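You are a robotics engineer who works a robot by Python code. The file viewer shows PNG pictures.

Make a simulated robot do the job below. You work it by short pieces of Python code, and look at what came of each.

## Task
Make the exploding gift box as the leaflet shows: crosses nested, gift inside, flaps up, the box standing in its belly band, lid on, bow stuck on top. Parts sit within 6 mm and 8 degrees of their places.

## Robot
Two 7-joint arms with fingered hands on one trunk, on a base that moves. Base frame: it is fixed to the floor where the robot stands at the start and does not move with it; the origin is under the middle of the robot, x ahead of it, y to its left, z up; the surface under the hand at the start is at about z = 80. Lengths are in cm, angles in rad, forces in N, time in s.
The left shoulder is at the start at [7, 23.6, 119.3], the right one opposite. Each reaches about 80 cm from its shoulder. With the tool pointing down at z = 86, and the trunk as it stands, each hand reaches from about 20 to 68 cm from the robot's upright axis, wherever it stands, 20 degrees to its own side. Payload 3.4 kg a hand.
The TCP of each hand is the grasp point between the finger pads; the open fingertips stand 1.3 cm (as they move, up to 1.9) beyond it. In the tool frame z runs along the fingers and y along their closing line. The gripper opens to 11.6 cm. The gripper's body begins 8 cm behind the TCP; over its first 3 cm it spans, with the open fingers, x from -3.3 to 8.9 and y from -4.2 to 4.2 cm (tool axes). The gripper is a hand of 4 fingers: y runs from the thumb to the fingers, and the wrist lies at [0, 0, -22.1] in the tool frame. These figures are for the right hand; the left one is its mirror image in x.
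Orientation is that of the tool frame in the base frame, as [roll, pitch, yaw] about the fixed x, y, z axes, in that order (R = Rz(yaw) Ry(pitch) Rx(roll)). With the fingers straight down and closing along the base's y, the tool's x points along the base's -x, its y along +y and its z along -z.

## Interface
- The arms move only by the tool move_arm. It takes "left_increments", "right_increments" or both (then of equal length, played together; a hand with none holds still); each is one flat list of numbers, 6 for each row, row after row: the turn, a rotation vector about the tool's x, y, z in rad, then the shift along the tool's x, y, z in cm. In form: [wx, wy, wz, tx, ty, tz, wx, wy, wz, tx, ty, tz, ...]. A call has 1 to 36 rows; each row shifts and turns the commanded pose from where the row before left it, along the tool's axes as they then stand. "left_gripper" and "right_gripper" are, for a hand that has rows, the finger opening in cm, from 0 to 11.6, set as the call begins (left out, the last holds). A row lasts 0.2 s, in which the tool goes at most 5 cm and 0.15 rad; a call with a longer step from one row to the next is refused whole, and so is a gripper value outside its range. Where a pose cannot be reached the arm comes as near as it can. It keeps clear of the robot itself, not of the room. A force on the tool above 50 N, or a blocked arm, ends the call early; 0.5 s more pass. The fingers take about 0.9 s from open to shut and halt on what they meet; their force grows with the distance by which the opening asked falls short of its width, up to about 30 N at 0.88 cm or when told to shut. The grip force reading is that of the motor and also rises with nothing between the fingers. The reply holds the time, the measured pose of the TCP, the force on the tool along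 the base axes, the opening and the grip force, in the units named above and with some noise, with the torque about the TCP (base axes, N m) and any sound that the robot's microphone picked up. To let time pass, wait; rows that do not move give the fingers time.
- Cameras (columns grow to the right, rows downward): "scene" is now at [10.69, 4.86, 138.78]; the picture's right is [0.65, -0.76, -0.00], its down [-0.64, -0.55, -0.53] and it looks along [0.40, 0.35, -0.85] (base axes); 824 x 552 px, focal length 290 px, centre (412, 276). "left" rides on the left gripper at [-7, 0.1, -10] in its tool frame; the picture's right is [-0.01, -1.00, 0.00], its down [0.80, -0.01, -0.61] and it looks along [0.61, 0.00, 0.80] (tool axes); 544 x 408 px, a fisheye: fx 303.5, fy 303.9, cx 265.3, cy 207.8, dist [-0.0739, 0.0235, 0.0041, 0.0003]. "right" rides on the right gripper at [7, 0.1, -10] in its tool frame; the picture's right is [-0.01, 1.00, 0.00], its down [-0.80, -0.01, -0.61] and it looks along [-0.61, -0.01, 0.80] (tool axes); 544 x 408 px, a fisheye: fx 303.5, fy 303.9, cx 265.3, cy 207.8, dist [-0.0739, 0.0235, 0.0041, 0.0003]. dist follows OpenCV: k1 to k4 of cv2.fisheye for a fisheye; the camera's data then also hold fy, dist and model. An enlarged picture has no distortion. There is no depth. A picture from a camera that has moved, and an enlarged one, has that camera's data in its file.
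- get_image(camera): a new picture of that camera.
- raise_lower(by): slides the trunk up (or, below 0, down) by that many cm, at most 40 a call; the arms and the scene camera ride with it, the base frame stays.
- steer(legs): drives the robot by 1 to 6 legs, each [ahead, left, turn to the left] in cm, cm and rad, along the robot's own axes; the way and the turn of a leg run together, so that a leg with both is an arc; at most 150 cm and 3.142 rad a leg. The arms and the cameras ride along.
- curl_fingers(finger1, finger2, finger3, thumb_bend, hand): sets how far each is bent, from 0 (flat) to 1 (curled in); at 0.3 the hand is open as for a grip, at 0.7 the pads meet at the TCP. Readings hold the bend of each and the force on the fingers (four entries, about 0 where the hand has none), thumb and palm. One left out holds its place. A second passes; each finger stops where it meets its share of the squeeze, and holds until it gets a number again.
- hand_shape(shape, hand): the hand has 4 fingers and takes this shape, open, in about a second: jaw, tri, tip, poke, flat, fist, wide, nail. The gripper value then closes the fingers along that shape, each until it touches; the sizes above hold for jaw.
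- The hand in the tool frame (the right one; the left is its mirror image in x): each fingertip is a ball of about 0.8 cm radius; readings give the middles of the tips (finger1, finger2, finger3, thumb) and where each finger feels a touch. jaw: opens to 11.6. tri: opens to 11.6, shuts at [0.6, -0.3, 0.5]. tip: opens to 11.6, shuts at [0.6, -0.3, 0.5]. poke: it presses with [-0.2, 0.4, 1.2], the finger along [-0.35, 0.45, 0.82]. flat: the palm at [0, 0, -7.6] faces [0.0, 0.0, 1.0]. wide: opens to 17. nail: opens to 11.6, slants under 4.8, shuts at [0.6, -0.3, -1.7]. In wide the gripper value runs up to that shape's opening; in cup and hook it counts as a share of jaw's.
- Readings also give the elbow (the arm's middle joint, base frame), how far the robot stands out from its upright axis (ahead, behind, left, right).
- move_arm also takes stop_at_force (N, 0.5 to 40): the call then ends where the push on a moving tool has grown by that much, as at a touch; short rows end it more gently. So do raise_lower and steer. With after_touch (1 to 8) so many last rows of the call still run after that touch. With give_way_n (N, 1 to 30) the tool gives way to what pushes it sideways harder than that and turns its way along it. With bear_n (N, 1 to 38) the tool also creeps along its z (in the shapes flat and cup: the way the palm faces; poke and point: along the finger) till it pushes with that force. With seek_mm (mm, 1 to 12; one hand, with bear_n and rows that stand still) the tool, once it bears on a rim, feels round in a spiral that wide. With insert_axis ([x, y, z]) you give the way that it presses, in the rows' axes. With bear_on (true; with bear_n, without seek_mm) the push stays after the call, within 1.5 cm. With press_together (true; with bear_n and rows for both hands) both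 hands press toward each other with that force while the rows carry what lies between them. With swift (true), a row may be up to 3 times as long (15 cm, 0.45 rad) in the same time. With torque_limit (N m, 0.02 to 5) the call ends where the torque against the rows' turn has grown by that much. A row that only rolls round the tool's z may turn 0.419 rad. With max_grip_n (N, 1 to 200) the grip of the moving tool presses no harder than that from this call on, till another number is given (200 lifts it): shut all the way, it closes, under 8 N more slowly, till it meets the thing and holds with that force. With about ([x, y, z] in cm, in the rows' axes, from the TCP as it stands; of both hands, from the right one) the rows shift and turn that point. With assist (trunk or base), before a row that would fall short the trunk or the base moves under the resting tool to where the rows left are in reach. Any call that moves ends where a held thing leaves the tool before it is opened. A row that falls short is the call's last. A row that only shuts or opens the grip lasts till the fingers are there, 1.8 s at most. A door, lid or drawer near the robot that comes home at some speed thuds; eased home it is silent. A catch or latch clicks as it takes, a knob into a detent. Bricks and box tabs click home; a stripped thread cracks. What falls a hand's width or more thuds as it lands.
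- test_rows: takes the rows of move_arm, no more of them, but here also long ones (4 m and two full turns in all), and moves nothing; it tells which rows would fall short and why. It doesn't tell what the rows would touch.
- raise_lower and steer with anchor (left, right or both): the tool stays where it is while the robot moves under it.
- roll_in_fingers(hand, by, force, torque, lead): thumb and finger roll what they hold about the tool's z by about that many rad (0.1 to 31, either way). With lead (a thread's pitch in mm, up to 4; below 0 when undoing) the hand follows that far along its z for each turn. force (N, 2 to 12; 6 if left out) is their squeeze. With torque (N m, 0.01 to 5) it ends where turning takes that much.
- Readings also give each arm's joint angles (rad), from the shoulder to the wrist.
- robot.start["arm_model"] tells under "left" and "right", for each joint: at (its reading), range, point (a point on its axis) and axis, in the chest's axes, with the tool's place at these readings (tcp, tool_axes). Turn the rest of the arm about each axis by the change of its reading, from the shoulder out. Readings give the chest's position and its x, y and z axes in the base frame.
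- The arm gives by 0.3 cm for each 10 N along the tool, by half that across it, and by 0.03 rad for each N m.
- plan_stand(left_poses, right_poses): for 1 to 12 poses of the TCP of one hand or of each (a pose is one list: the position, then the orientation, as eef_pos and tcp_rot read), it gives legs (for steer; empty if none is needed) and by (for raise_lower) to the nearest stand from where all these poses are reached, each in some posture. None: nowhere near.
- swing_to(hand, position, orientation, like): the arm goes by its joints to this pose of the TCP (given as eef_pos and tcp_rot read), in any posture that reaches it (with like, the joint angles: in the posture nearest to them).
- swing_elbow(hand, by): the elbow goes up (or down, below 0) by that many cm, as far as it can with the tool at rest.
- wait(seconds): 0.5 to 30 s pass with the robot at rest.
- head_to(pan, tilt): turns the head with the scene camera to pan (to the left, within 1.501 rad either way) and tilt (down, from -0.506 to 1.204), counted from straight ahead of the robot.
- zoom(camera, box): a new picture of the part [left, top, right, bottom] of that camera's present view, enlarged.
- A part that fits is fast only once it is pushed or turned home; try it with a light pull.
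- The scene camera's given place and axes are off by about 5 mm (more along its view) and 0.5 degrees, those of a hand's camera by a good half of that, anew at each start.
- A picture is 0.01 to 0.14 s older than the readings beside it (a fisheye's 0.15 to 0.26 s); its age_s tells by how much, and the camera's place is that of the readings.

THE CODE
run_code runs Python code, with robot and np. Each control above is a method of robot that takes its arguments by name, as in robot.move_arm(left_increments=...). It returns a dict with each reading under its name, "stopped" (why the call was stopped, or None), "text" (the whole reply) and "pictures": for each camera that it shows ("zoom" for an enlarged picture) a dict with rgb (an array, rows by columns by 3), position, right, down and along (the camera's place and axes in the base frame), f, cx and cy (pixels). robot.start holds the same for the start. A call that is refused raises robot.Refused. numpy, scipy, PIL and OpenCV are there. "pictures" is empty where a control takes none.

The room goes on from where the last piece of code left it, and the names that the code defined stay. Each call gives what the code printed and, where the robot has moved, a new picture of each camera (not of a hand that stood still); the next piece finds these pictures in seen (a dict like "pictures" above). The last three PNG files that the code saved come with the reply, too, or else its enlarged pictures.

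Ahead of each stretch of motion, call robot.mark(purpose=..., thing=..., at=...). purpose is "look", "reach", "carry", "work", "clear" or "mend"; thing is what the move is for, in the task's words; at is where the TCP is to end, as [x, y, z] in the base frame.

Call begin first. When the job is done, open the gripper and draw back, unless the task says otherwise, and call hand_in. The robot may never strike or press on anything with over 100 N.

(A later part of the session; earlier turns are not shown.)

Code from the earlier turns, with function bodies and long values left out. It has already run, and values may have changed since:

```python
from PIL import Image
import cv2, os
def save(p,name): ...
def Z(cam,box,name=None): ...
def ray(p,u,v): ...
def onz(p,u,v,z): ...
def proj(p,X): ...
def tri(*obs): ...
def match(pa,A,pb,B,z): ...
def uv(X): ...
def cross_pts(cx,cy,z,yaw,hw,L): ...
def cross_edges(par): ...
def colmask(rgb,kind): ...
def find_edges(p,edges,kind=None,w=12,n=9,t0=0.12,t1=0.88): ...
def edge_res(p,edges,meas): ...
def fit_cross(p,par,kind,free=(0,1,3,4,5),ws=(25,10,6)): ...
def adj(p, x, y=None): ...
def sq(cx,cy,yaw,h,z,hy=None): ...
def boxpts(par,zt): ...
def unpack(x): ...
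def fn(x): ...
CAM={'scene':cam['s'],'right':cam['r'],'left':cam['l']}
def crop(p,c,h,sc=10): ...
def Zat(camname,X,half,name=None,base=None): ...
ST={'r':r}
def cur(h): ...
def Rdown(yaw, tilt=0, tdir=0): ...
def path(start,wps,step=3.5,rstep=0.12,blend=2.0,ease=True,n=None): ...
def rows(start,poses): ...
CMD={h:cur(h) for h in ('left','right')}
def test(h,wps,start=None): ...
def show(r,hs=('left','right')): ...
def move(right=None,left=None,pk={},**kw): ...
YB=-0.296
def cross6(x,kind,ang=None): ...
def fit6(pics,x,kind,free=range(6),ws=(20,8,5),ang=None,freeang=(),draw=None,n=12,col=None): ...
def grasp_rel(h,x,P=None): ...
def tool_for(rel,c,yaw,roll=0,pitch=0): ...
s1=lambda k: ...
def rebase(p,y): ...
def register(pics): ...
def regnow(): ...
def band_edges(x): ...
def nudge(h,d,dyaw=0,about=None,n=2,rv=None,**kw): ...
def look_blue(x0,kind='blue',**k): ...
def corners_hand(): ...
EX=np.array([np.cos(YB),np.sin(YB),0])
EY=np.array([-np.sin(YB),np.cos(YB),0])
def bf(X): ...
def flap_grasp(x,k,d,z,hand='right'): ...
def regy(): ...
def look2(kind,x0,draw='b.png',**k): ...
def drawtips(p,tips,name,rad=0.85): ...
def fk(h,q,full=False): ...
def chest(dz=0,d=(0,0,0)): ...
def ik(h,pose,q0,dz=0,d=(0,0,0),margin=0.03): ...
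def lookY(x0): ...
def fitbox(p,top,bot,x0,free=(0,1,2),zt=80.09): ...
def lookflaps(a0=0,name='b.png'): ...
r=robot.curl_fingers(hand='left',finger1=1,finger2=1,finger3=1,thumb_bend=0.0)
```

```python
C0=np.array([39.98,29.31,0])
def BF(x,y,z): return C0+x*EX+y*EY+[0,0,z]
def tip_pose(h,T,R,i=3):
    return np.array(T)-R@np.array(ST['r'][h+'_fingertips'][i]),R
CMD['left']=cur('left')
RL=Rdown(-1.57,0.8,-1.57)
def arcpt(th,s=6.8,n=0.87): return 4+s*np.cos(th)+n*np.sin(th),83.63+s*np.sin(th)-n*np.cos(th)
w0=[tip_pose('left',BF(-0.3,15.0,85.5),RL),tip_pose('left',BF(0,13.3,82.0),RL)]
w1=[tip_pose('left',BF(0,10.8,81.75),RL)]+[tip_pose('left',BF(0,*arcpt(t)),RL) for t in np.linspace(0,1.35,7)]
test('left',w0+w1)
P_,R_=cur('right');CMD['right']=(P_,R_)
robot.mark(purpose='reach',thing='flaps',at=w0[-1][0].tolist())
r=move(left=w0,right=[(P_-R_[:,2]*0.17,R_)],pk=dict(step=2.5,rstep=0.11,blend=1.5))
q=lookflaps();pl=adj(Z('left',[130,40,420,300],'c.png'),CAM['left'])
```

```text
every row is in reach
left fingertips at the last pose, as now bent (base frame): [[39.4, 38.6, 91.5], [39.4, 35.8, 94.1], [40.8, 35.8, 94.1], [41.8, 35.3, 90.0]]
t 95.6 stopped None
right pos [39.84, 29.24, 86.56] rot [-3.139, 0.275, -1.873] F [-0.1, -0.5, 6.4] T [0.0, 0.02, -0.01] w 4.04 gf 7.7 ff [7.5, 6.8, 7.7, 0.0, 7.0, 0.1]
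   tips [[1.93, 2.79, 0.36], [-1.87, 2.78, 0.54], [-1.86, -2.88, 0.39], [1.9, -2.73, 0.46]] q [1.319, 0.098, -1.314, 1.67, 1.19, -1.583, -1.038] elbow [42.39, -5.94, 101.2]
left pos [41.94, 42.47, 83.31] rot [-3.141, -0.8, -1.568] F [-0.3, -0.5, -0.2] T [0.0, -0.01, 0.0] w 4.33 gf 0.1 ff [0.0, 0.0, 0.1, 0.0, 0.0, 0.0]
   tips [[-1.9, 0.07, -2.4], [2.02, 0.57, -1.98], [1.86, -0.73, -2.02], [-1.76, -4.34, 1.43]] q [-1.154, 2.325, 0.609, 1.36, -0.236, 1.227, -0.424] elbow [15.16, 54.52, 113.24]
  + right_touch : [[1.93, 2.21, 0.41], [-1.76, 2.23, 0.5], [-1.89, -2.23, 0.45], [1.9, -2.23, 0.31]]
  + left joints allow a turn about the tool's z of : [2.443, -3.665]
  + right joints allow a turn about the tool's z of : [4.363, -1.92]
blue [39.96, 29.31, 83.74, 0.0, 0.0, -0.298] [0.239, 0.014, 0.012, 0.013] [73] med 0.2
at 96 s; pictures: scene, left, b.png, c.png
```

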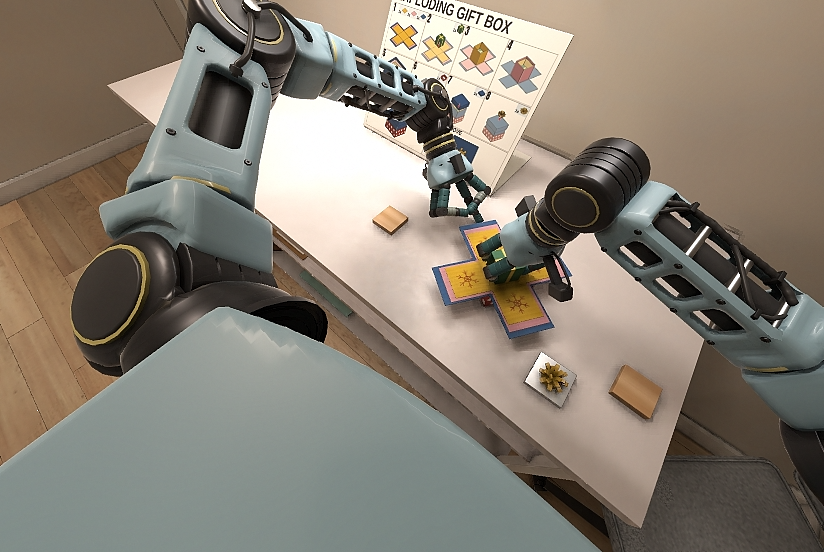

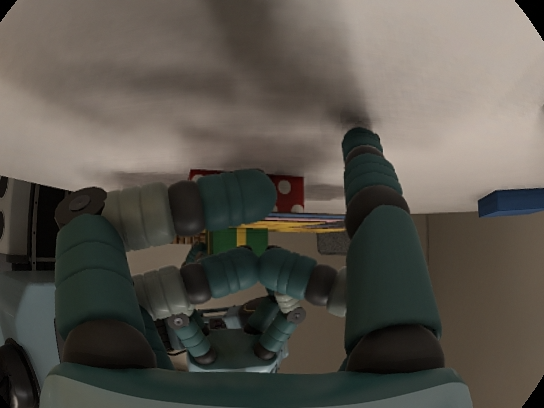

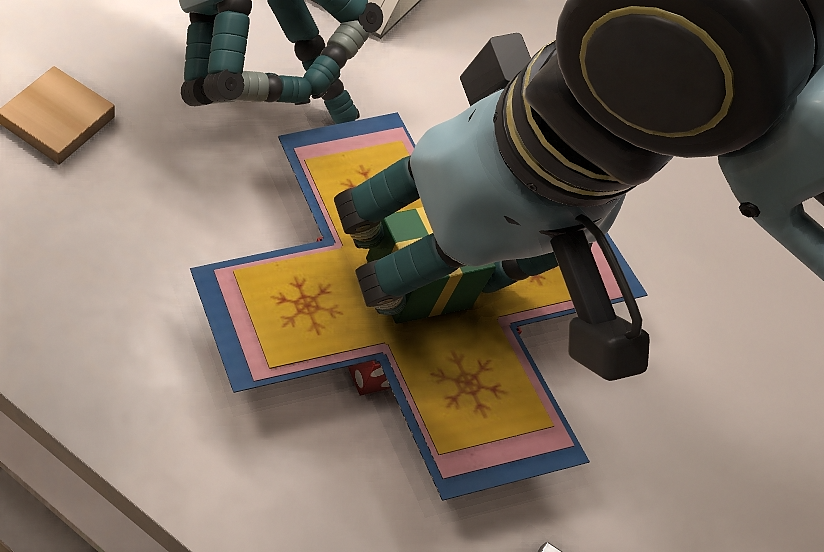

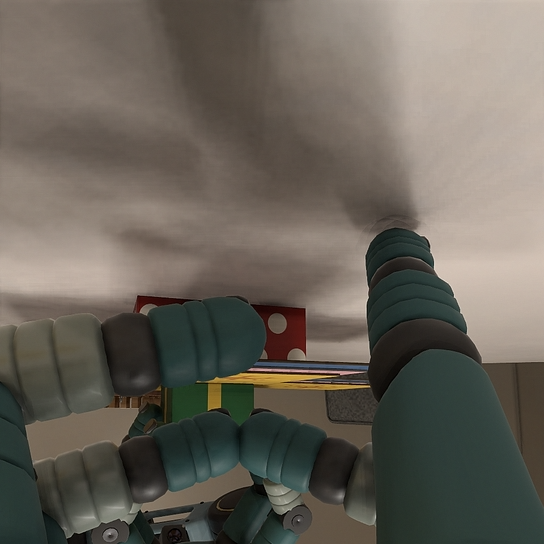

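```python
P_,R_=cur('left');print(bf(P_+R_@r['left_fingertips'][3]))
w1=[tip_pose('left',BF(0,10.9,81.35),RL)]+[tip_pose('left',BF(0,*arcpt(t)),RL) for t in np.linspace(0,0.75,5)]
test('left',w1+[tip_pose('left',BF(0,*arcpt(t)),RL) for t in (1.0,1.2,1.4)])
P_,R_=CMD['right']
robot.mark(purpose='work',thing='flaps up',at=w1[-1][0].tolist())
r=move(left=w1,right=[(P_-R_[:,2]*0.1,R_)],pk=dict(step=1.0,blend=0.4))
q=adj(Z('scene',[415,185,585,355],'b.png'),CAM['scene']);pl=adj(Z('left',[130,40,420,300],'c.png'),CAM['left']);pr=Z('right',[150,150,390,350],'a.png')
```

```text
[ 2.076 14.62  81.053]
every row is in reach
left fingertips at the last pose, as now bent (base frame): [[37.3, 37.9, 92.7], [36.8, 34.9, 95.1], [38.1, 34.9, 95.1], [41.7, 35.1, 90.1]]
t 98.9 stopped None
right pos [39.85, 29.26, 86.59] rot [-3.14, 0.275, -1.874] F [-0.3, -0.7, 2.2] T [0.05, 0.0, 0.0] w 4.06 gf 8.2 ff [7.3, 6.6, 7.5, 0.0, 6.6, 0.1]
   tips [[1.93, 2.79, 0.36], [-1.87, 2.78, 0.54], [-1.86, -2.88, 0.39], [1.9, -2.73, 0.46]] q [1.319, 0.096, -1.314, 1.669, 1.192, -1.585, -1.038] elbow [42.39, -5.94, 101.2]
left pos [38.37, 38.32, 89.82] rot [-3.141, -0.799, -1.568] F [0.4, 0.2, -1.0] T [-0.01, 0.01, 0.03] w 4.51 gf 0.3 ff [0.0, 0.1, 0.0, 0.0, 0.3, 0.0]
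   tips [[-1.95, -0.64, -2.79], [2.02, 0.57, -1.98], [1.86, -0.73, -2.02], [-1.91, -5.07, 1.2]] q [-0.833, 2.204, 0.525, 1.7, -0.305, 1.173, -0.225] elbow [10.17, 55.29, 117.2]
  + left_touch : [None, None, None, [-1.13, -4.66, 0.53]]
  + right_touch : [[1.95, 2.12, 0.43], [-1.74, 2.18, 0.47], [-1.85, -2.2, 0.38], [1.91, -2.12, 0.39]]
  + left joints allow a turn about the tool's z of : [2.967, -3.491]
  + right joints allow a turn about the tool's z of : [4.363, -1.92]
at 99 s; pictures: scene, left, b.png, c.png, a.png
```

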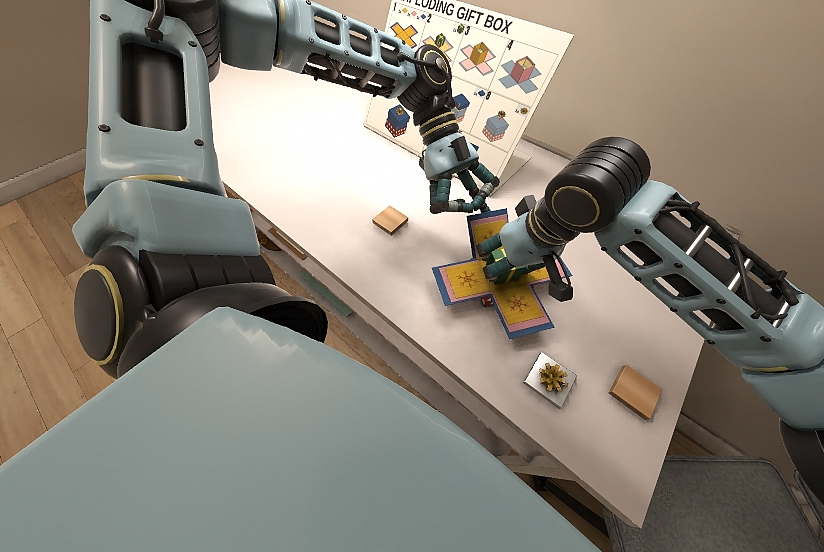

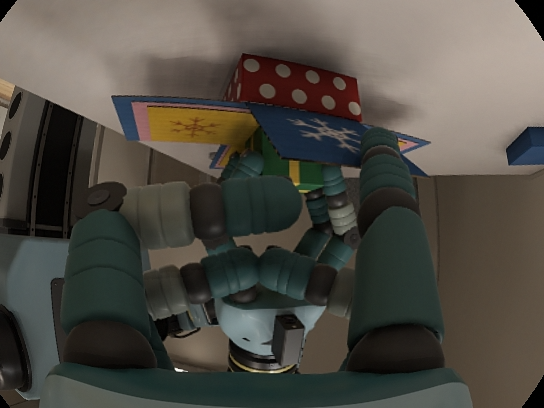

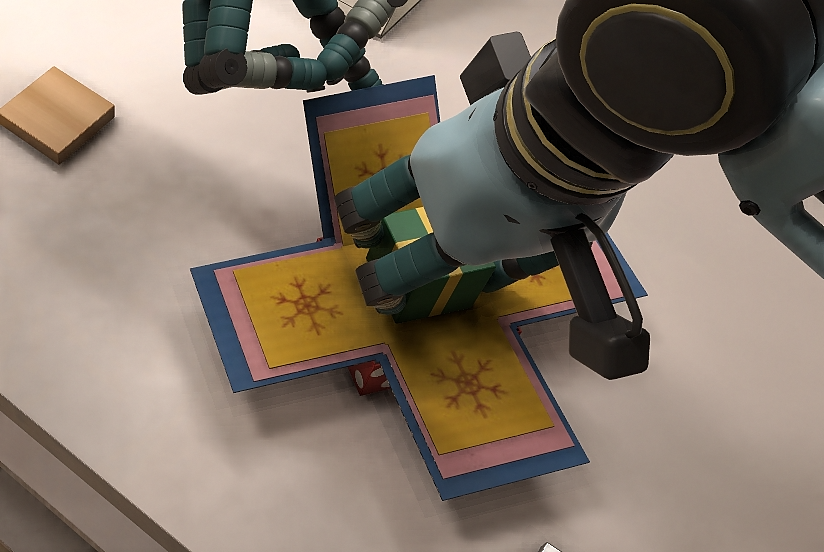

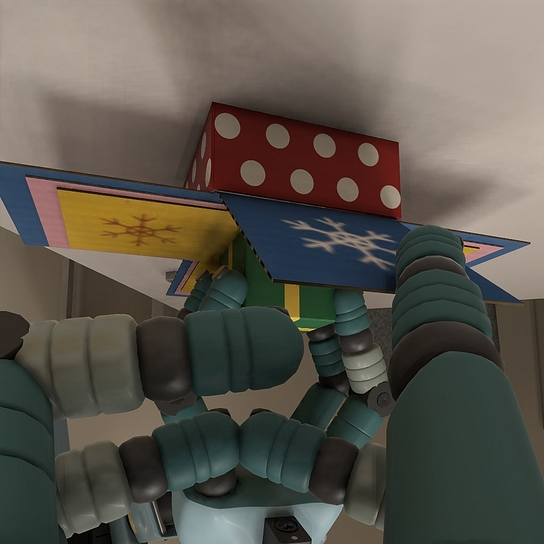

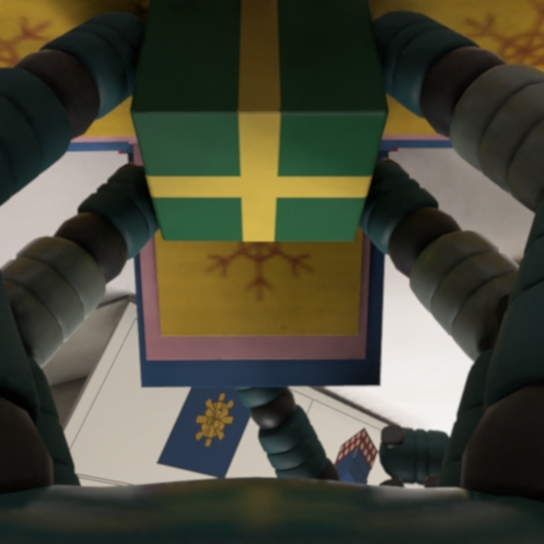

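```python
w1=[tip_pose('left',BF(0.2,*arcpt(t)),RL) for t in np.linspace(0.9,1.5,5)]
r=move(left=w1,pk=dict(step=1.0,blend=0.4))
def flapang(x0=[39.96,29.31,83.74,0,0,-0.298],a=(0,1.5,0,0),fa=(1,),name='b.png'):
    q=adj(Z('scene',[415,175,585,355],name),CAM['scene'])
    im=q['rgb'].copy()
    for A,B in cross6(x0,'blue',np.array(a,float)):
        a_,b_=proj(q,[A,B]);cv2.line(im,tuple(int(v) for v in (a_-.5)*16),tuple(int(v) for v in (b_-.5)*16),(0,255,0),1,cv2.LINE_AA,4)
    Image.fromarray(im).save(name);return q
q=flapang();pl=adj(Z('left',[130,20,420,280],'c.png'),CAM['left'])
```

```text
t 101.2 stopped None
left pos [36.63, 33.8, 92.48] rot [-3.141, -0.799, -1.568] F [0.9, 0.0, 0.3] T [-0.02, 0.03, 0.03] w 4.68 gf 0.1 ff [0.0, 0.1, 0.0, 0.0, 0.4, 0.0]
   tips [[-1.96, -1.03, -3.26], [2.02, 0.57, -1.98], [1.86, -0.73, -2.02], [-1.75, -5.59, 0.93]] q [-0.7, 2.189, 0.511, 1.887, -0.314, 1.091, -0.096] elbow [8.33, 54.82, 118.49]
  + left_touch : [None, None, None, [-1.27, -5.43, 1.58]]
  + right_touch : [[1.95, 2.16, 0.44], [-1.83, 2.22, 0.49], [-1.84, -2.22, 0.43], [1.9, -2.21, 0.41]]
  + left joints allow a turn about the tool's z of : [3.142, -3.491]
at 101 s; pictures: scene, left, b.png, c.png
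```

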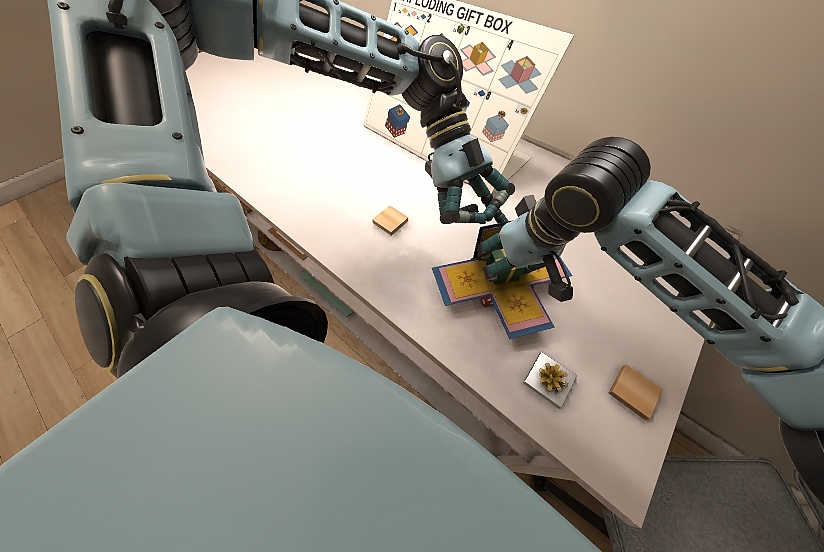

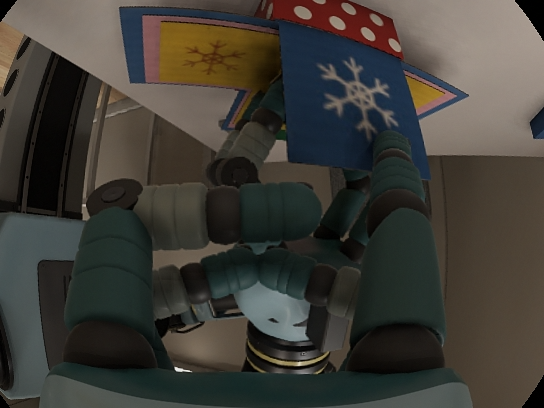

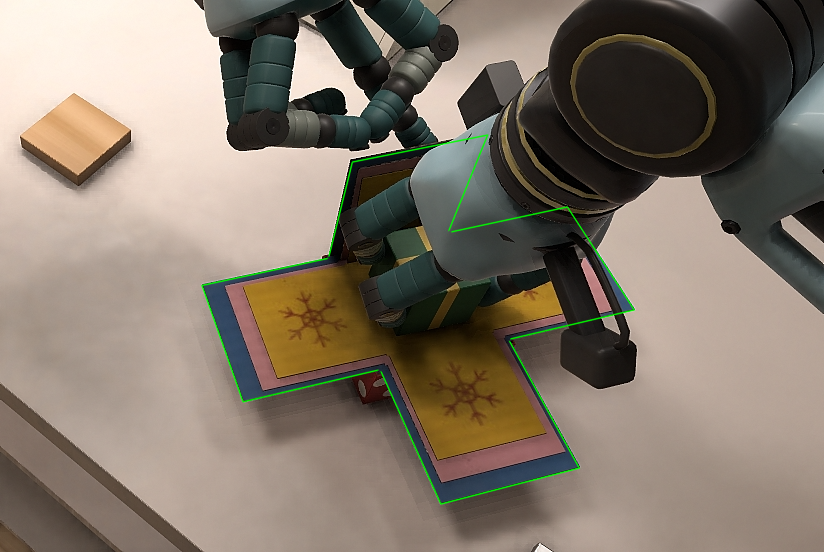

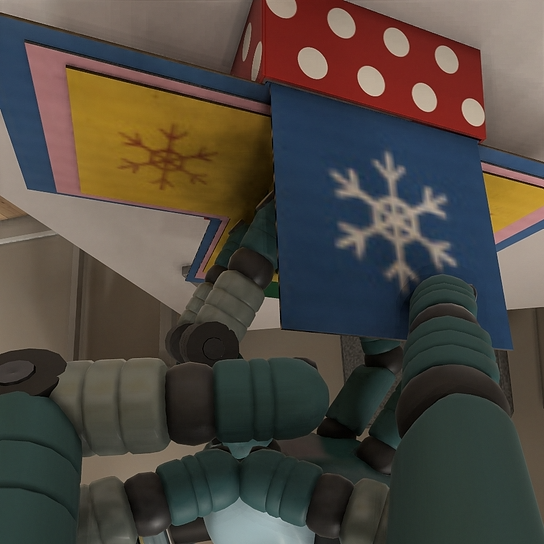

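```python
robot.mark(purpose='clear',thing='flaps',at=[37.2,35.8,92.3])
r=move(left=[tip_pose('left',BF(0.5,*arcpt(1.2)),RL)],pk=dict(step=0.8))
q=flapang();pl=adj(Z('left',[130,20,420,280],'c.png'),CAM['left'])
```

```text
t 102.7 stopped None
left pos [36.96, 35.55, 91.44] rot [-3.139, -0.799, -1.568] F [-0.3, -0.2, -0.3] T [-0.01, 0.01, 0.01] w 4.93 gf 0.0 ff [0.0, 0.0, 0.1, 0.0, 0.2, 0.0]
   tips [[-1.93, -1.36, -3.52], [2.02, 0.57, -1.98], [1.86, -0.73, -2.02], [-1.92, -6.28, 0.72]] q [-0.738, 2.183, 0.506, 1.829, -0.318, 1.121, -0.145] elbow [8.73, 55.41, 118.11]
  + right_touch : [[1.83, 2.21, 0.45], [-1.83, 2.24, 0.53], [-1.94, -2.33, 0.35], [1.92, -2.29, 0.41]]
  + left joints allow a turn about the tool's z of : [2.967, -3.491]
at 104 s; pictures: scene, left, b.png, c.png
```

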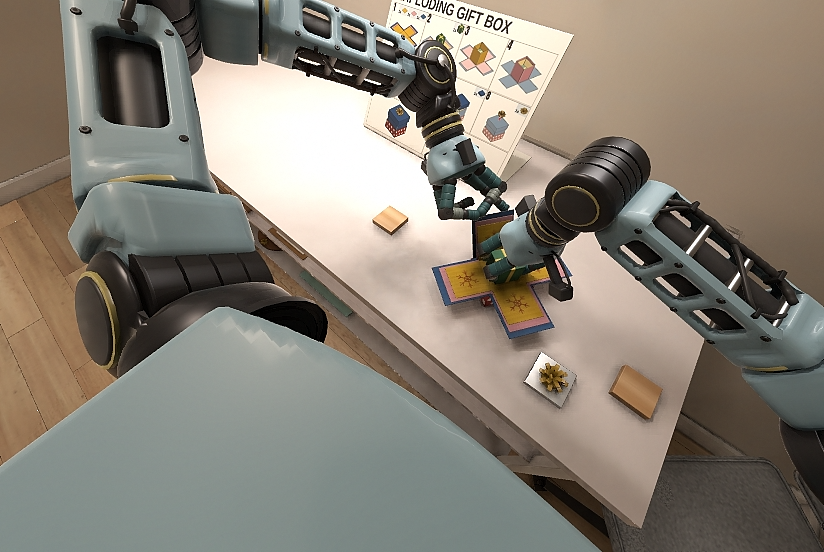

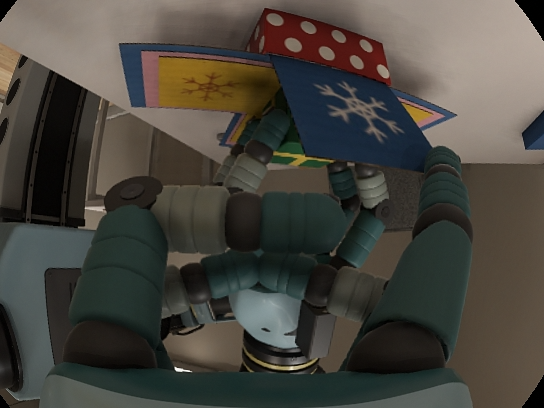

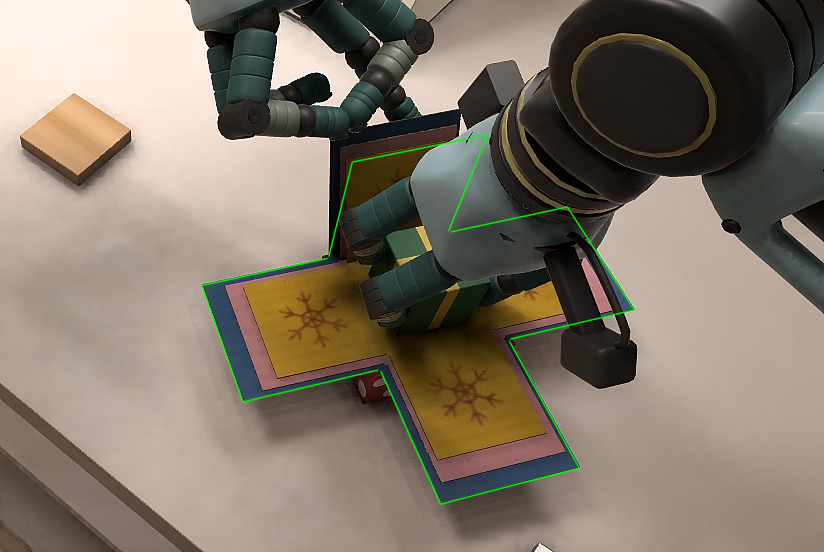

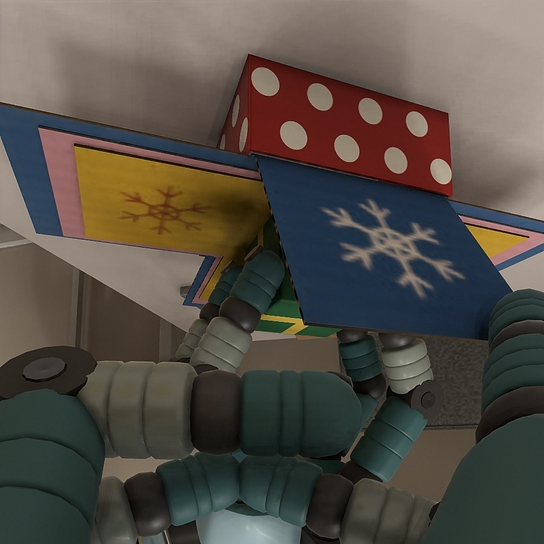

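```python
r=robot.wait(seconds=0.5);ST['r']=r;b=r['left_bend'];print(b,r['left_fingertips'],r['left_finger forces'])
r=robot.curl_fingers(hand='left',finger1=0.8,finger2=0.76,finger3=0.76,thumb_bend=0.13);ST['r']=r;print(r['left_bend'],r['left_fingertips'],r['left_finger forces'])
for i in range(3):
    r=robot.wait(seconds=0.5);ST['r']=r;print(r['left_bend'],r['left_fingertips'][3],r['left_finger forces'],r['left_gripper_force'],r.get('left_touch'))
q=flapang(a=(0,1.0,0,0));pl=adj(Z('left',[130,0,500,280],'c.png'),CAM['left'])
```

```text
[0.97, 0.77, 0.76, 0.06] [[-1.9, -1.8, -3.8], [2.02, 0.57, -1.98], [1.86, -0.73, -2.02], [-1.95, -8.3, -0.44]] [0.0, 0.0, 0.1, 0.0, 0.1, 0.0]
[0.93, 0.76, 0.76, 0.2] [[-1.89, -1.59, -3.33], [1.94, 0.69, -1.78], [1.87, -0.72, -1.77], [-1.88, -8.13, -0.25]] [0.0, 0.0, 0.0, 0.1, 0.1, 0.0]
[0.93, 0.76, 0.75, 0.18] [-1.88, -8.13, -0.25] [0.0, 0.0, 0.0, 0.0, 0.0, 0.1] 0.0 None
[0.92, 0.76, 0.75, 0.14] [-1.88, -8.13, -0.25] [0.1, 0.1, 0.0, 0.0, 0.0, 0.1] 0.0 None
[0.91, 0.76, 0.75, 0.18] [-1.88, -8.13, -0.25] [0.0, 0.0, 0.0, 0.0, 0.1, 0.0] 0.1 None
at 108 s; pictures: scene, b.png, c.png
```

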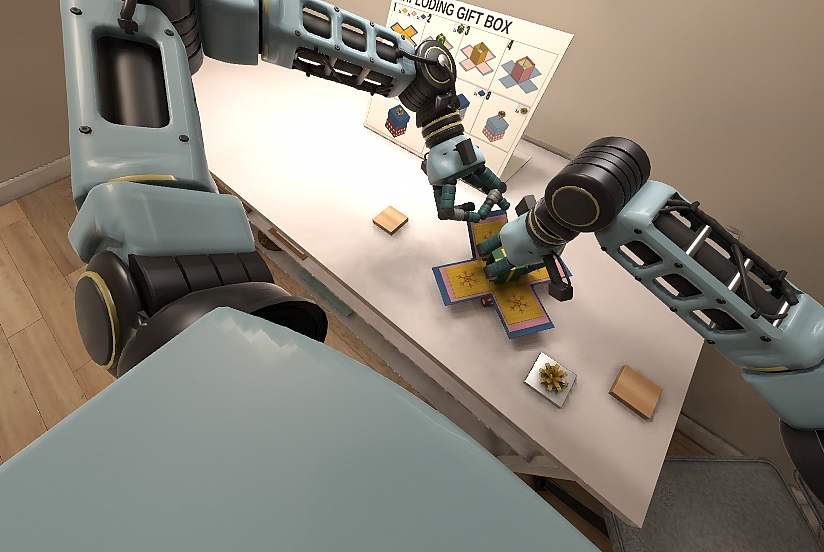

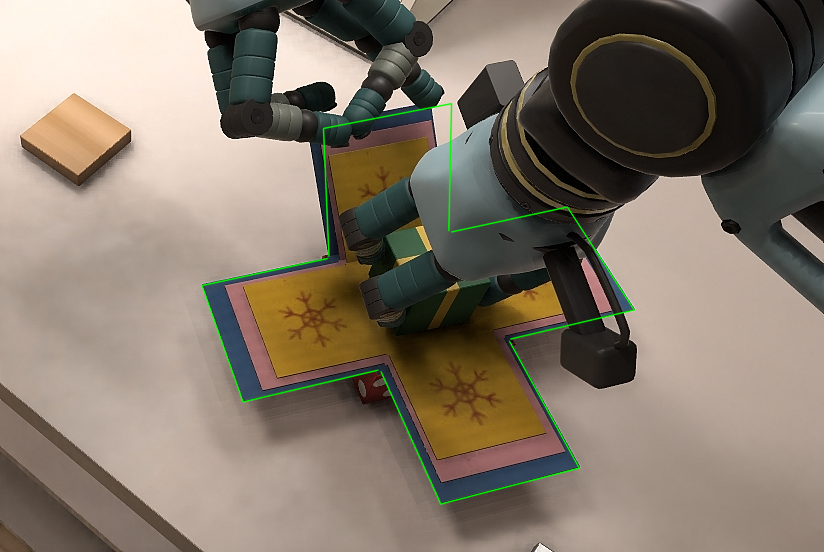

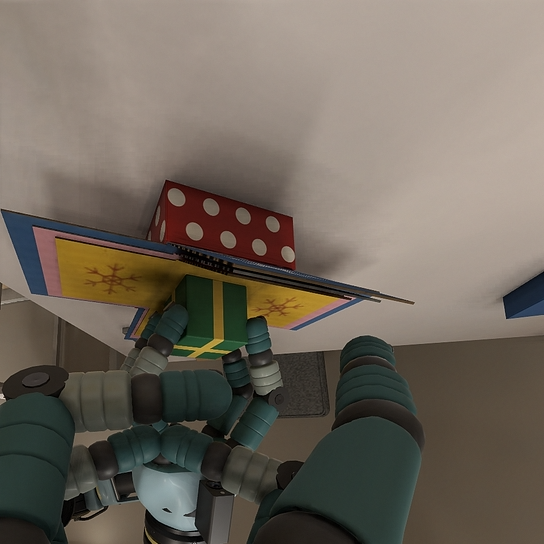

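```python
q=adj(Z('scene',[415,175,585,355]),CAM['scene'])
X0=[39.96,29.31,83.74,0,0,-0.298]
fit6([q],X0,'blue',free=(),ws=(12,6),ang=(0,0.7,0,0),freeang=(1,))
fit6([q],[39.99,29.23,83.92,0,0,-0.304],'yellow',free=(),ws=(12,6),ang=(0,0.8,0,0),freeang=(1,))
P_,R_=cur('left');print([np.round(bf(P_+R_@t),1) for t in r['left_fingertips']])
def fold_pts(k,lat,ths,s=6.8,n=0.9):
    # flap k points along band axis k*90deg; lat is along the flap's left-hand tangent
    t=k*np.pi/2;out=[]
    for th in ths:
        y,z=arcpt(th,s,n);out.append(BF(y*np.cos(t)-lat*np.sin(t),y*np.sin(t)+lat*np.cos(t),z))
    return out
TH=np.array([-1.9,-5.15,0.5])
tp=lambda T,R,tip=TH:(np.array(T)-R@tip,R)
wl0=[tp(BF(2,10,93.5),RL),tp(BF(-8,11,91),RL),tp(BF(-10.3,6.5,82.3),RL)]
wl1=[tp(BF(-10.3,2.9,81.4),RL)]+[tp(T,RL) for T in fold_pts(2,-2.6,np.linspace(0,1.8,7),s=6.3)]
test('left',wl0+wl1)
RH=Rdown(YB-np.pi/2,0.08,YB+np.pi/2);F1=np.array([1.9,6.6,0.5])
P_,R_=CMD['right']
wr=[(P_+[0,0,3.8],R_),tp(BF(0,-0.6,89.2),RH,F1)]
test('right',wr)
```

```text
blue [39.96, 29.31, 83.74, 0.0, 0.0, -0.298] [0.0, 0.694, 0.0, 0.0] [58] med 0.56
yellow [39.99, 29.23, 83.92, 0.0, 0.0, -0.304] [0.0, 0.632, 0.0, 0.0] [65] med 0.91
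[array([-4.4,  8.8, 92.1]), array([-5.4,  4.7, 94. ]), array([-4. ,  5.1, 93.9]), array([ 2.6,  8.9, 90.3])]
every row is in reach
left fingertips at the last pose, as now bent (base frame): [[33.8, 35.2, 92.3], [31.6, 31.6, 94.1], [33.0, 31.6, 94.1], [40.4, 33.4, 90.5]]
every row is in reach
right fingertips at the last pose, as now bent (base frame): [[43.5, 27.7, 89.0], [44.7, 31.3, 89.1], [50.0, 29.7, 89.2], [48.8, 26.1, 88.9]]
at 108 s; pictures: scene, 296_zoom.png
```

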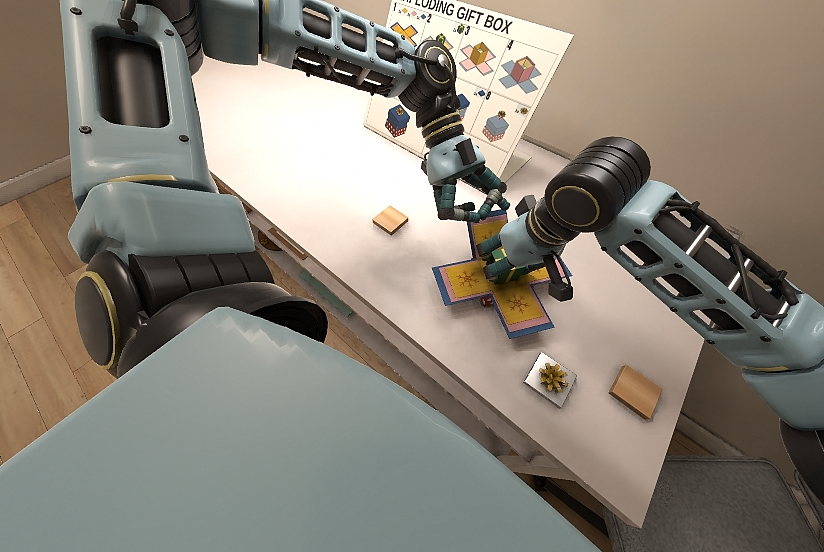

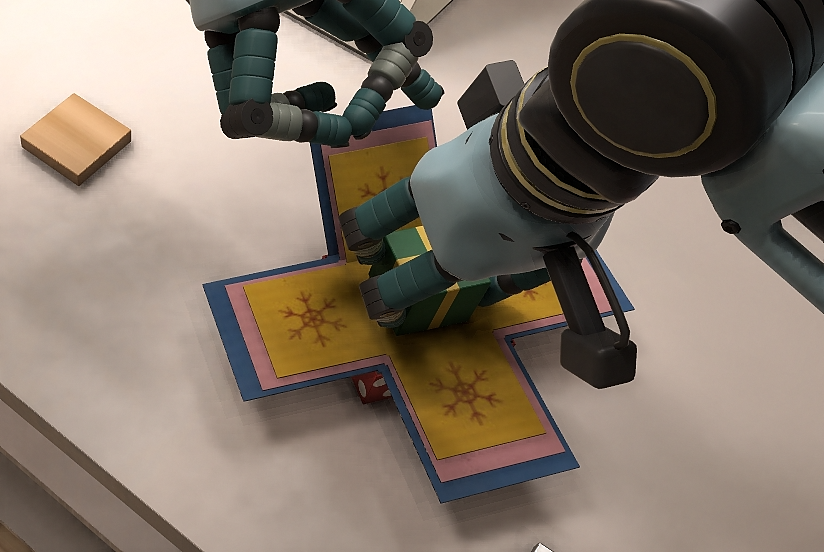

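```python
robot.mark(purpose='reach',thing='flaps',at=wl0[-1][0].tolist())
r=move(left=wl0[:2],pk=dict(step=2.8,blend=1.5),max_grip_n=200)
r=robot.curl_fingers(hand='left',finger1=0.74,finger2=0.74,finger3=0.74,thumb_bend=0.4);ST['r']=r;print(r['left_bend'],r['left_fingertips'])
robot.mark(purpose='reach',thing='gift',at=wr[-1][0].tolist())
r=robot.move_arm(right_increments=[0]*6,right_gripper=7.0,max_grip_n=200);ST['r']=r;show(r,('right',))
r=move(right=wr,right_gripper=11.6,pk=dict(step=2.0,rstep=0.08,blend=0.8))
print(r['left_bend'],r['left_fingertips'])
q=flapang(a=(0,0.69,0,0));P_,R_=cur('right');print([np.round(bf(P_+R_@t),2) for t in r['right_fingertips']])
pl=Z('left',[150,0,544,330],'c.png')
```

```text
t 109.7 stopped None
left pos [30.53, 41.0, 92.67] rot [-3.137, -0.799, -1.568] F [-0.2, 0.4, -0.4] T [-0.03, 0.02, 0.04] w 5.88 gf 0.0 ff [0.0, 0.0, 0.0, 0.1, 0.1, 0.0]
   tips [[-1.87, -0.88, -0.77], [1.87, 0.64, 0.09], [1.88, -0.62, 0.07], [-1.85, -8.09, -0.47]] q [-0.393, 1.869, 0.271, 1.916, -0.536, 1.333, -0.082] elbow [0.33, 56.98, 114.15]
  + right_touch : [[1.91, 2.22, 0.39], [-1.79, 2.21, 0.47], [-1.9, -2.23, 0.44], [1.95, -2.2, 0.36]]
  + left joints allow a turn about the tool's z of : [2.967, -3.665]
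[0.74, 0.71, 0.71, 0.39] [[-1.87, 0.13, 0.06], [1.86, 0.62, 0.24], [1.9, -0.61, 0.2], [-1.9, -5.24, 0.43]]
t 111.7 stopped None
right pos [39.87, 29.28, 86.47] rot [-3.14, 0.275, -1.874] F [-0.6, 0.4, -0.3] T [0.01, 0.02, 0.0] w 6.92 gf 0.1 ff [0.0, 0.1, 0.0, 0.0, 0.0, 0.0]
   tips [[1.92, 4.33, 0.5], [-1.91, 4.27, 0.47], [-1.88, -4.18, 0.45], [1.83, -4.29, 0.5]] q [1.318, 0.099, -1.316, 1.67, 1.19, -1.581, -1.038] elbow [42.53, -6.15, 100.97]
  + left_mean force : [-0.16, -0.14, 0.06]
  + right_mean force : [-0.09, -0.02, 1.28]
  + right joints allow a turn about the tool's z of : [4.363, -1.92]
t 113.7 stopped None
right pos [46.67, 28.57, 89.45] rot [3.135, 0.072, -1.864] F [-0.4, 0.3, 0.1] T [0.01, -0.03, -0.01] w 11.57 gf 0.1 ff [0.1, 0.1, 0.0, 0.0, 0.1, 0.1]
   tips [[1.81, 6.54, 0.38], [-1.86, 6.59, 0.54], [-1.84, -6.58, 0.47], [1.93, -6.65, 0.51]] q [1.452, -0.031, -1.264, 1.22, 1.332, -1.744, -1.339] elbow [41.69, -2.68, 104.89]
  + right joints allow a turn about the tool's z of : [4.363, -1.571]
[0.74, 0.71, 0.71, 0.4] [[-1.87, 0.13, 0.06], [1.86, 0.62, 0.24], [1.9, -0.61, 0.2], [-1.9, -5.2, 0.43]]
[array([ 0.03, -0.57, 88.98]), array([-0.03,  3.11, 89.09]), array([13.14,  3.12, 89.07]), array([13.22, -0.63, 88.76])]
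at 114 s; pictures: scene, right, left, b.png, c.png
```

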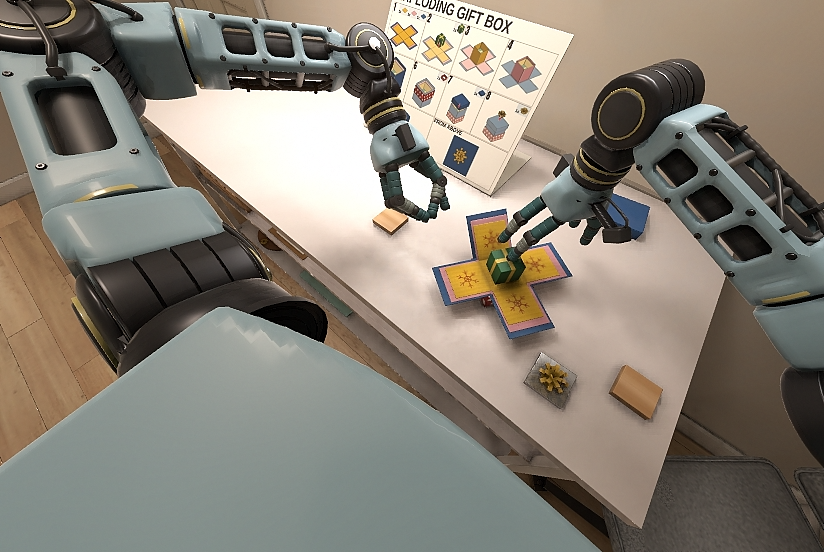

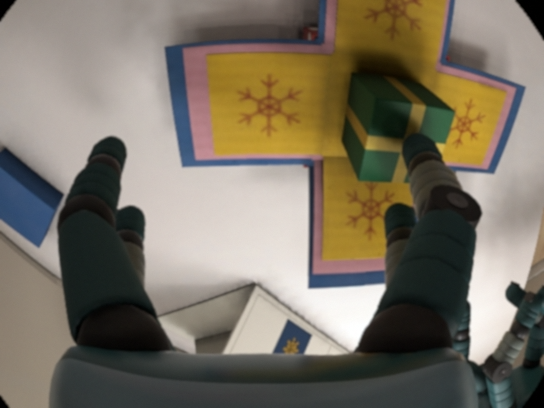

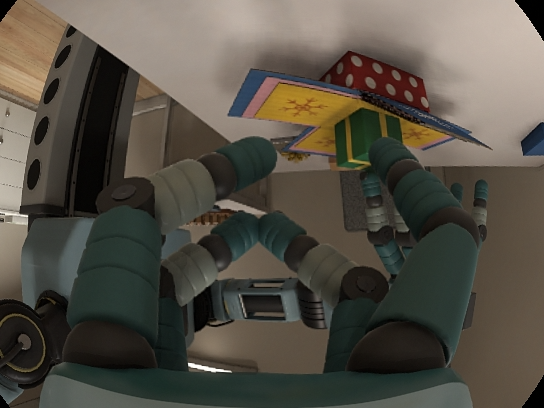

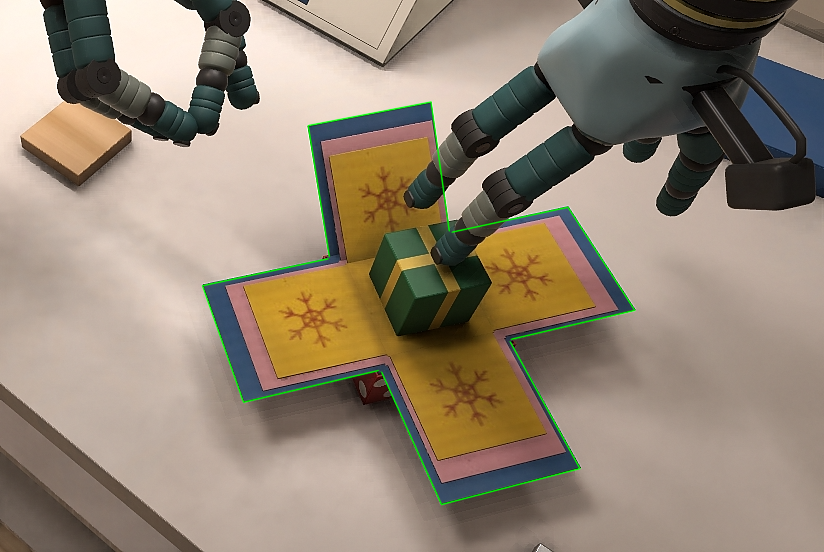

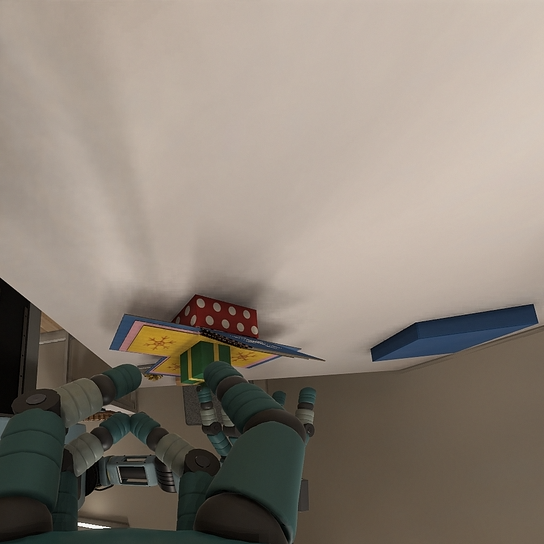

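```python
robot.mark(purpose='work',thing='gift',at=[46.67,28.57,89.2])
r=robot.move_arm(right_increments=[0]*30,bear_n=4,bear_on=True);ST['r']=r;show(r,('right',));CMD['right']=cur('right')
robot.mark(purpose='reach',thing='flaps',at=wl0[-1][0].tolist())
r=move(left=[wl0[2]],pk=dict(step=2.2));show(r,('right',))
q=flapang(a=(0,0.69,0,0));P_,R_=cur('left');print([np.round(bf(P_+R_@t),2) for t in r['left_fingertips']])
```

```text
t 115.1 stopped None
right pos [46.88, 28.71, 88.94] rot [3.134, 0.072, -1.866] F [0.7, 0.1, 2.2] T [0.01, 0.18, 0.02] w 11.57 gf 0.2 ff [2.3, 0.1, 0.1, 0.0, 0.0, 0.1]
   tips [[1.81, 6.54, 0.38], [-1.86, 6.59, 0.54], [-1.84, -6.58, 0.47], [1.93, -6.65, 0.51]] q [1.442, -0.031, -1.269, 1.216, 1.326, -1.735, -1.34] elbow [41.53, -2.46, 104.45]
  + left_mean force : [0.04, 0.23, -0.01]
  + right_mean force : [-0.09, -0.05, 0.64]
  + right_still pressing with : 4
  + right_touch : [[1.93, 6.55, 1.12], None, None, None]
  + right joints allow a turn about the tool's z of : [4.538, -1.571]
t 116.9 stopped None
left pos [26.82, 37.4, 84.06] rot [-3.139, -0.799, -1.568] F [-0.1, -0.2, -0.5] T [0.02, -0.01, -0.01] w 3.79 gf 0.1 ff [0.1, 0.0, 0.1, 0.1, 0.1, 0.0]
   tips [[-1.87, 0.13, 0.06], [1.86, 0.62, 0.24], [1.9, -0.61, 0.2], [-1.9, -5.2, 0.43]] q [-0.386, 1.714, 0.065, 2.103, -0.759, 1.141, -0.077] elbow [-1.78, 57.66, 109.79]
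  + right_still pressing with : 4
  + right_touch : [[1.89, 6.61, 0.98], None, None, None]
  + left joints allow a turn about the tool's z of : [2.967, -3.84]
t 116.9 stopped None
right pos [46.7, 28.66, 88.79] rot [3.128, 0.072, -1.865] F [-0.1, -0.2, 3.6] T [-0.02, 0.25, 0.0] w 11.55 gf 0.0 ff [3.4, 0.0, 0.1, 0.1, 0.0, 0.0]
   tips [[1.81, 6.54, 0.38], [-1.86, 6.59, 0.54], [-1.84, -6.58, 0.47], [1.93, -6.65, 0.51]] q [1.44, -0.03, -1.267, 1.216, 1.328, -1.735, -1.342] elbow [41.84, -2.17, 104.58]
  + right_still pressing with : 4
  + right_touch : [[1.89, 6.61, 0.98], None, None, None]
  + left joints allow a turn about the tool's z of : [2.967, -3.84]
[array([-15.49,   5.06,  82.68]), array([-15.16,   2.3 ,  85.22]), array([-13.98,   2.67,  85.28]), array([-10.33,   6.4 ,  82.41])]
at 117 s; pictures: scene, right, left, b.png
```

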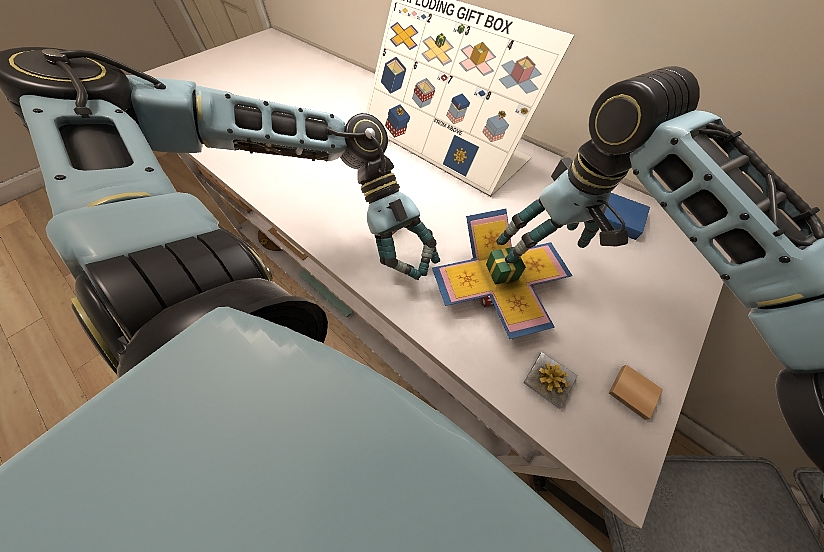

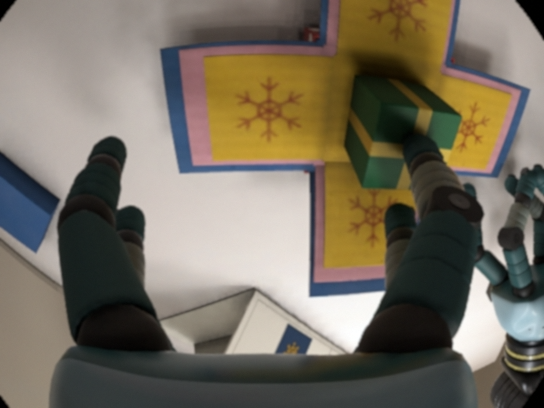

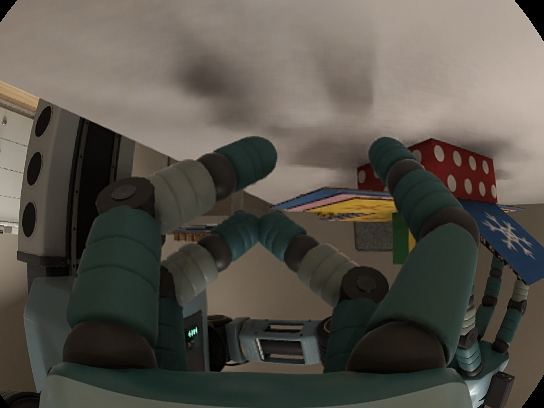

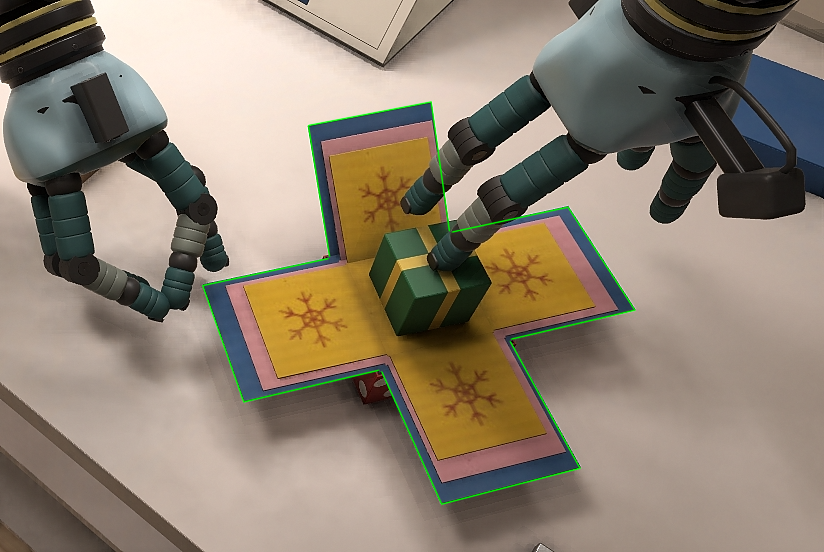

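```python
TH=np.array([-1.9,-5.2,0.43]);tp=lambda T,R,tip=None:(np.array(T)-R@(TH if tip is None else tip),R)
wl1=[tp(BF(-10.3,2.9,81.4),RL)]+[tp(T,RL) for T in fold_pts(2,-2.6,np.linspace(0,1.55,9),s=6.3)]
robot.mark(purpose='work',thing='flaps up',at=wl1[-1][0].tolist())
r=move(left=wl1,pk=dict(step=1.2,blend=0.4));show(r,('right',))
q=flapang(a=(0,0.69,1.55,0));pr=Z('right',[330,20,544,260],'c.png')
```

```text
t 120.3 stopped None
left pos [30.74, 32.08, 91.48] rot [-3.139, -0.797, -1.568] F [0.1, -0.9, 0.4] T [-0.06, 0.01, 0.01] w 4.06 gf 0.4 ff [0.0, 0.1, 0.0, 0.0, 0.6, 0.0]
   tips [[-1.87, 0.13, 0.06], [1.86, 0.62, 0.24], [1.9, -0.61, 0.2], [-1.89, -5.42, 0.3]] q [-0.51, 1.991, 0.367, 2.147, -0.489, 1.04, 0.026] elbow [2.83, 56.54, 116.95]
  + left_touch : [None, None, None, [-1.37, -6.21, 0.35]]
  + right_still pressing with : 4
  + right_touch : [[1.88, 6.63, 1.16], None, None, None]
  + left joints allow a turn about the tool's z of : [3.142, -3.491]
t 120.3 stopped None
right pos [46.67, 28.69, 88.81] rot [3.129, 0.072, -1.865] F [0.7, -1.3, 4.5] T [0.03, 0.31, -0.01] w 11.64 gf 0.1 ff [4.6, 0.0, 0.0, 0.0, 0.0, 0.0]
   tips [[1.88, 6.61, 0.45], [-1.86, 6.59, 0.54], [-1.84, -6.58, 0.47], [1.93, -6.65, 0.51]] q [1.436, -0.033, -1.269, 1.213, 1.326, -1.733, -1.344] elbow [41.13, -2.35, 104.73]
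  + left_touch : [None, None, None, [-1.37, -6.21, 0.35]]
  + right_still pressing with : 4
  + right_touch : [[1.88, 6.63, 1.16], None, None, None]
  + left joints allow a turn about the tool's z of : [3.142, -3.491]
at 120 s; pictures: scene, left, b.png, c.png
```

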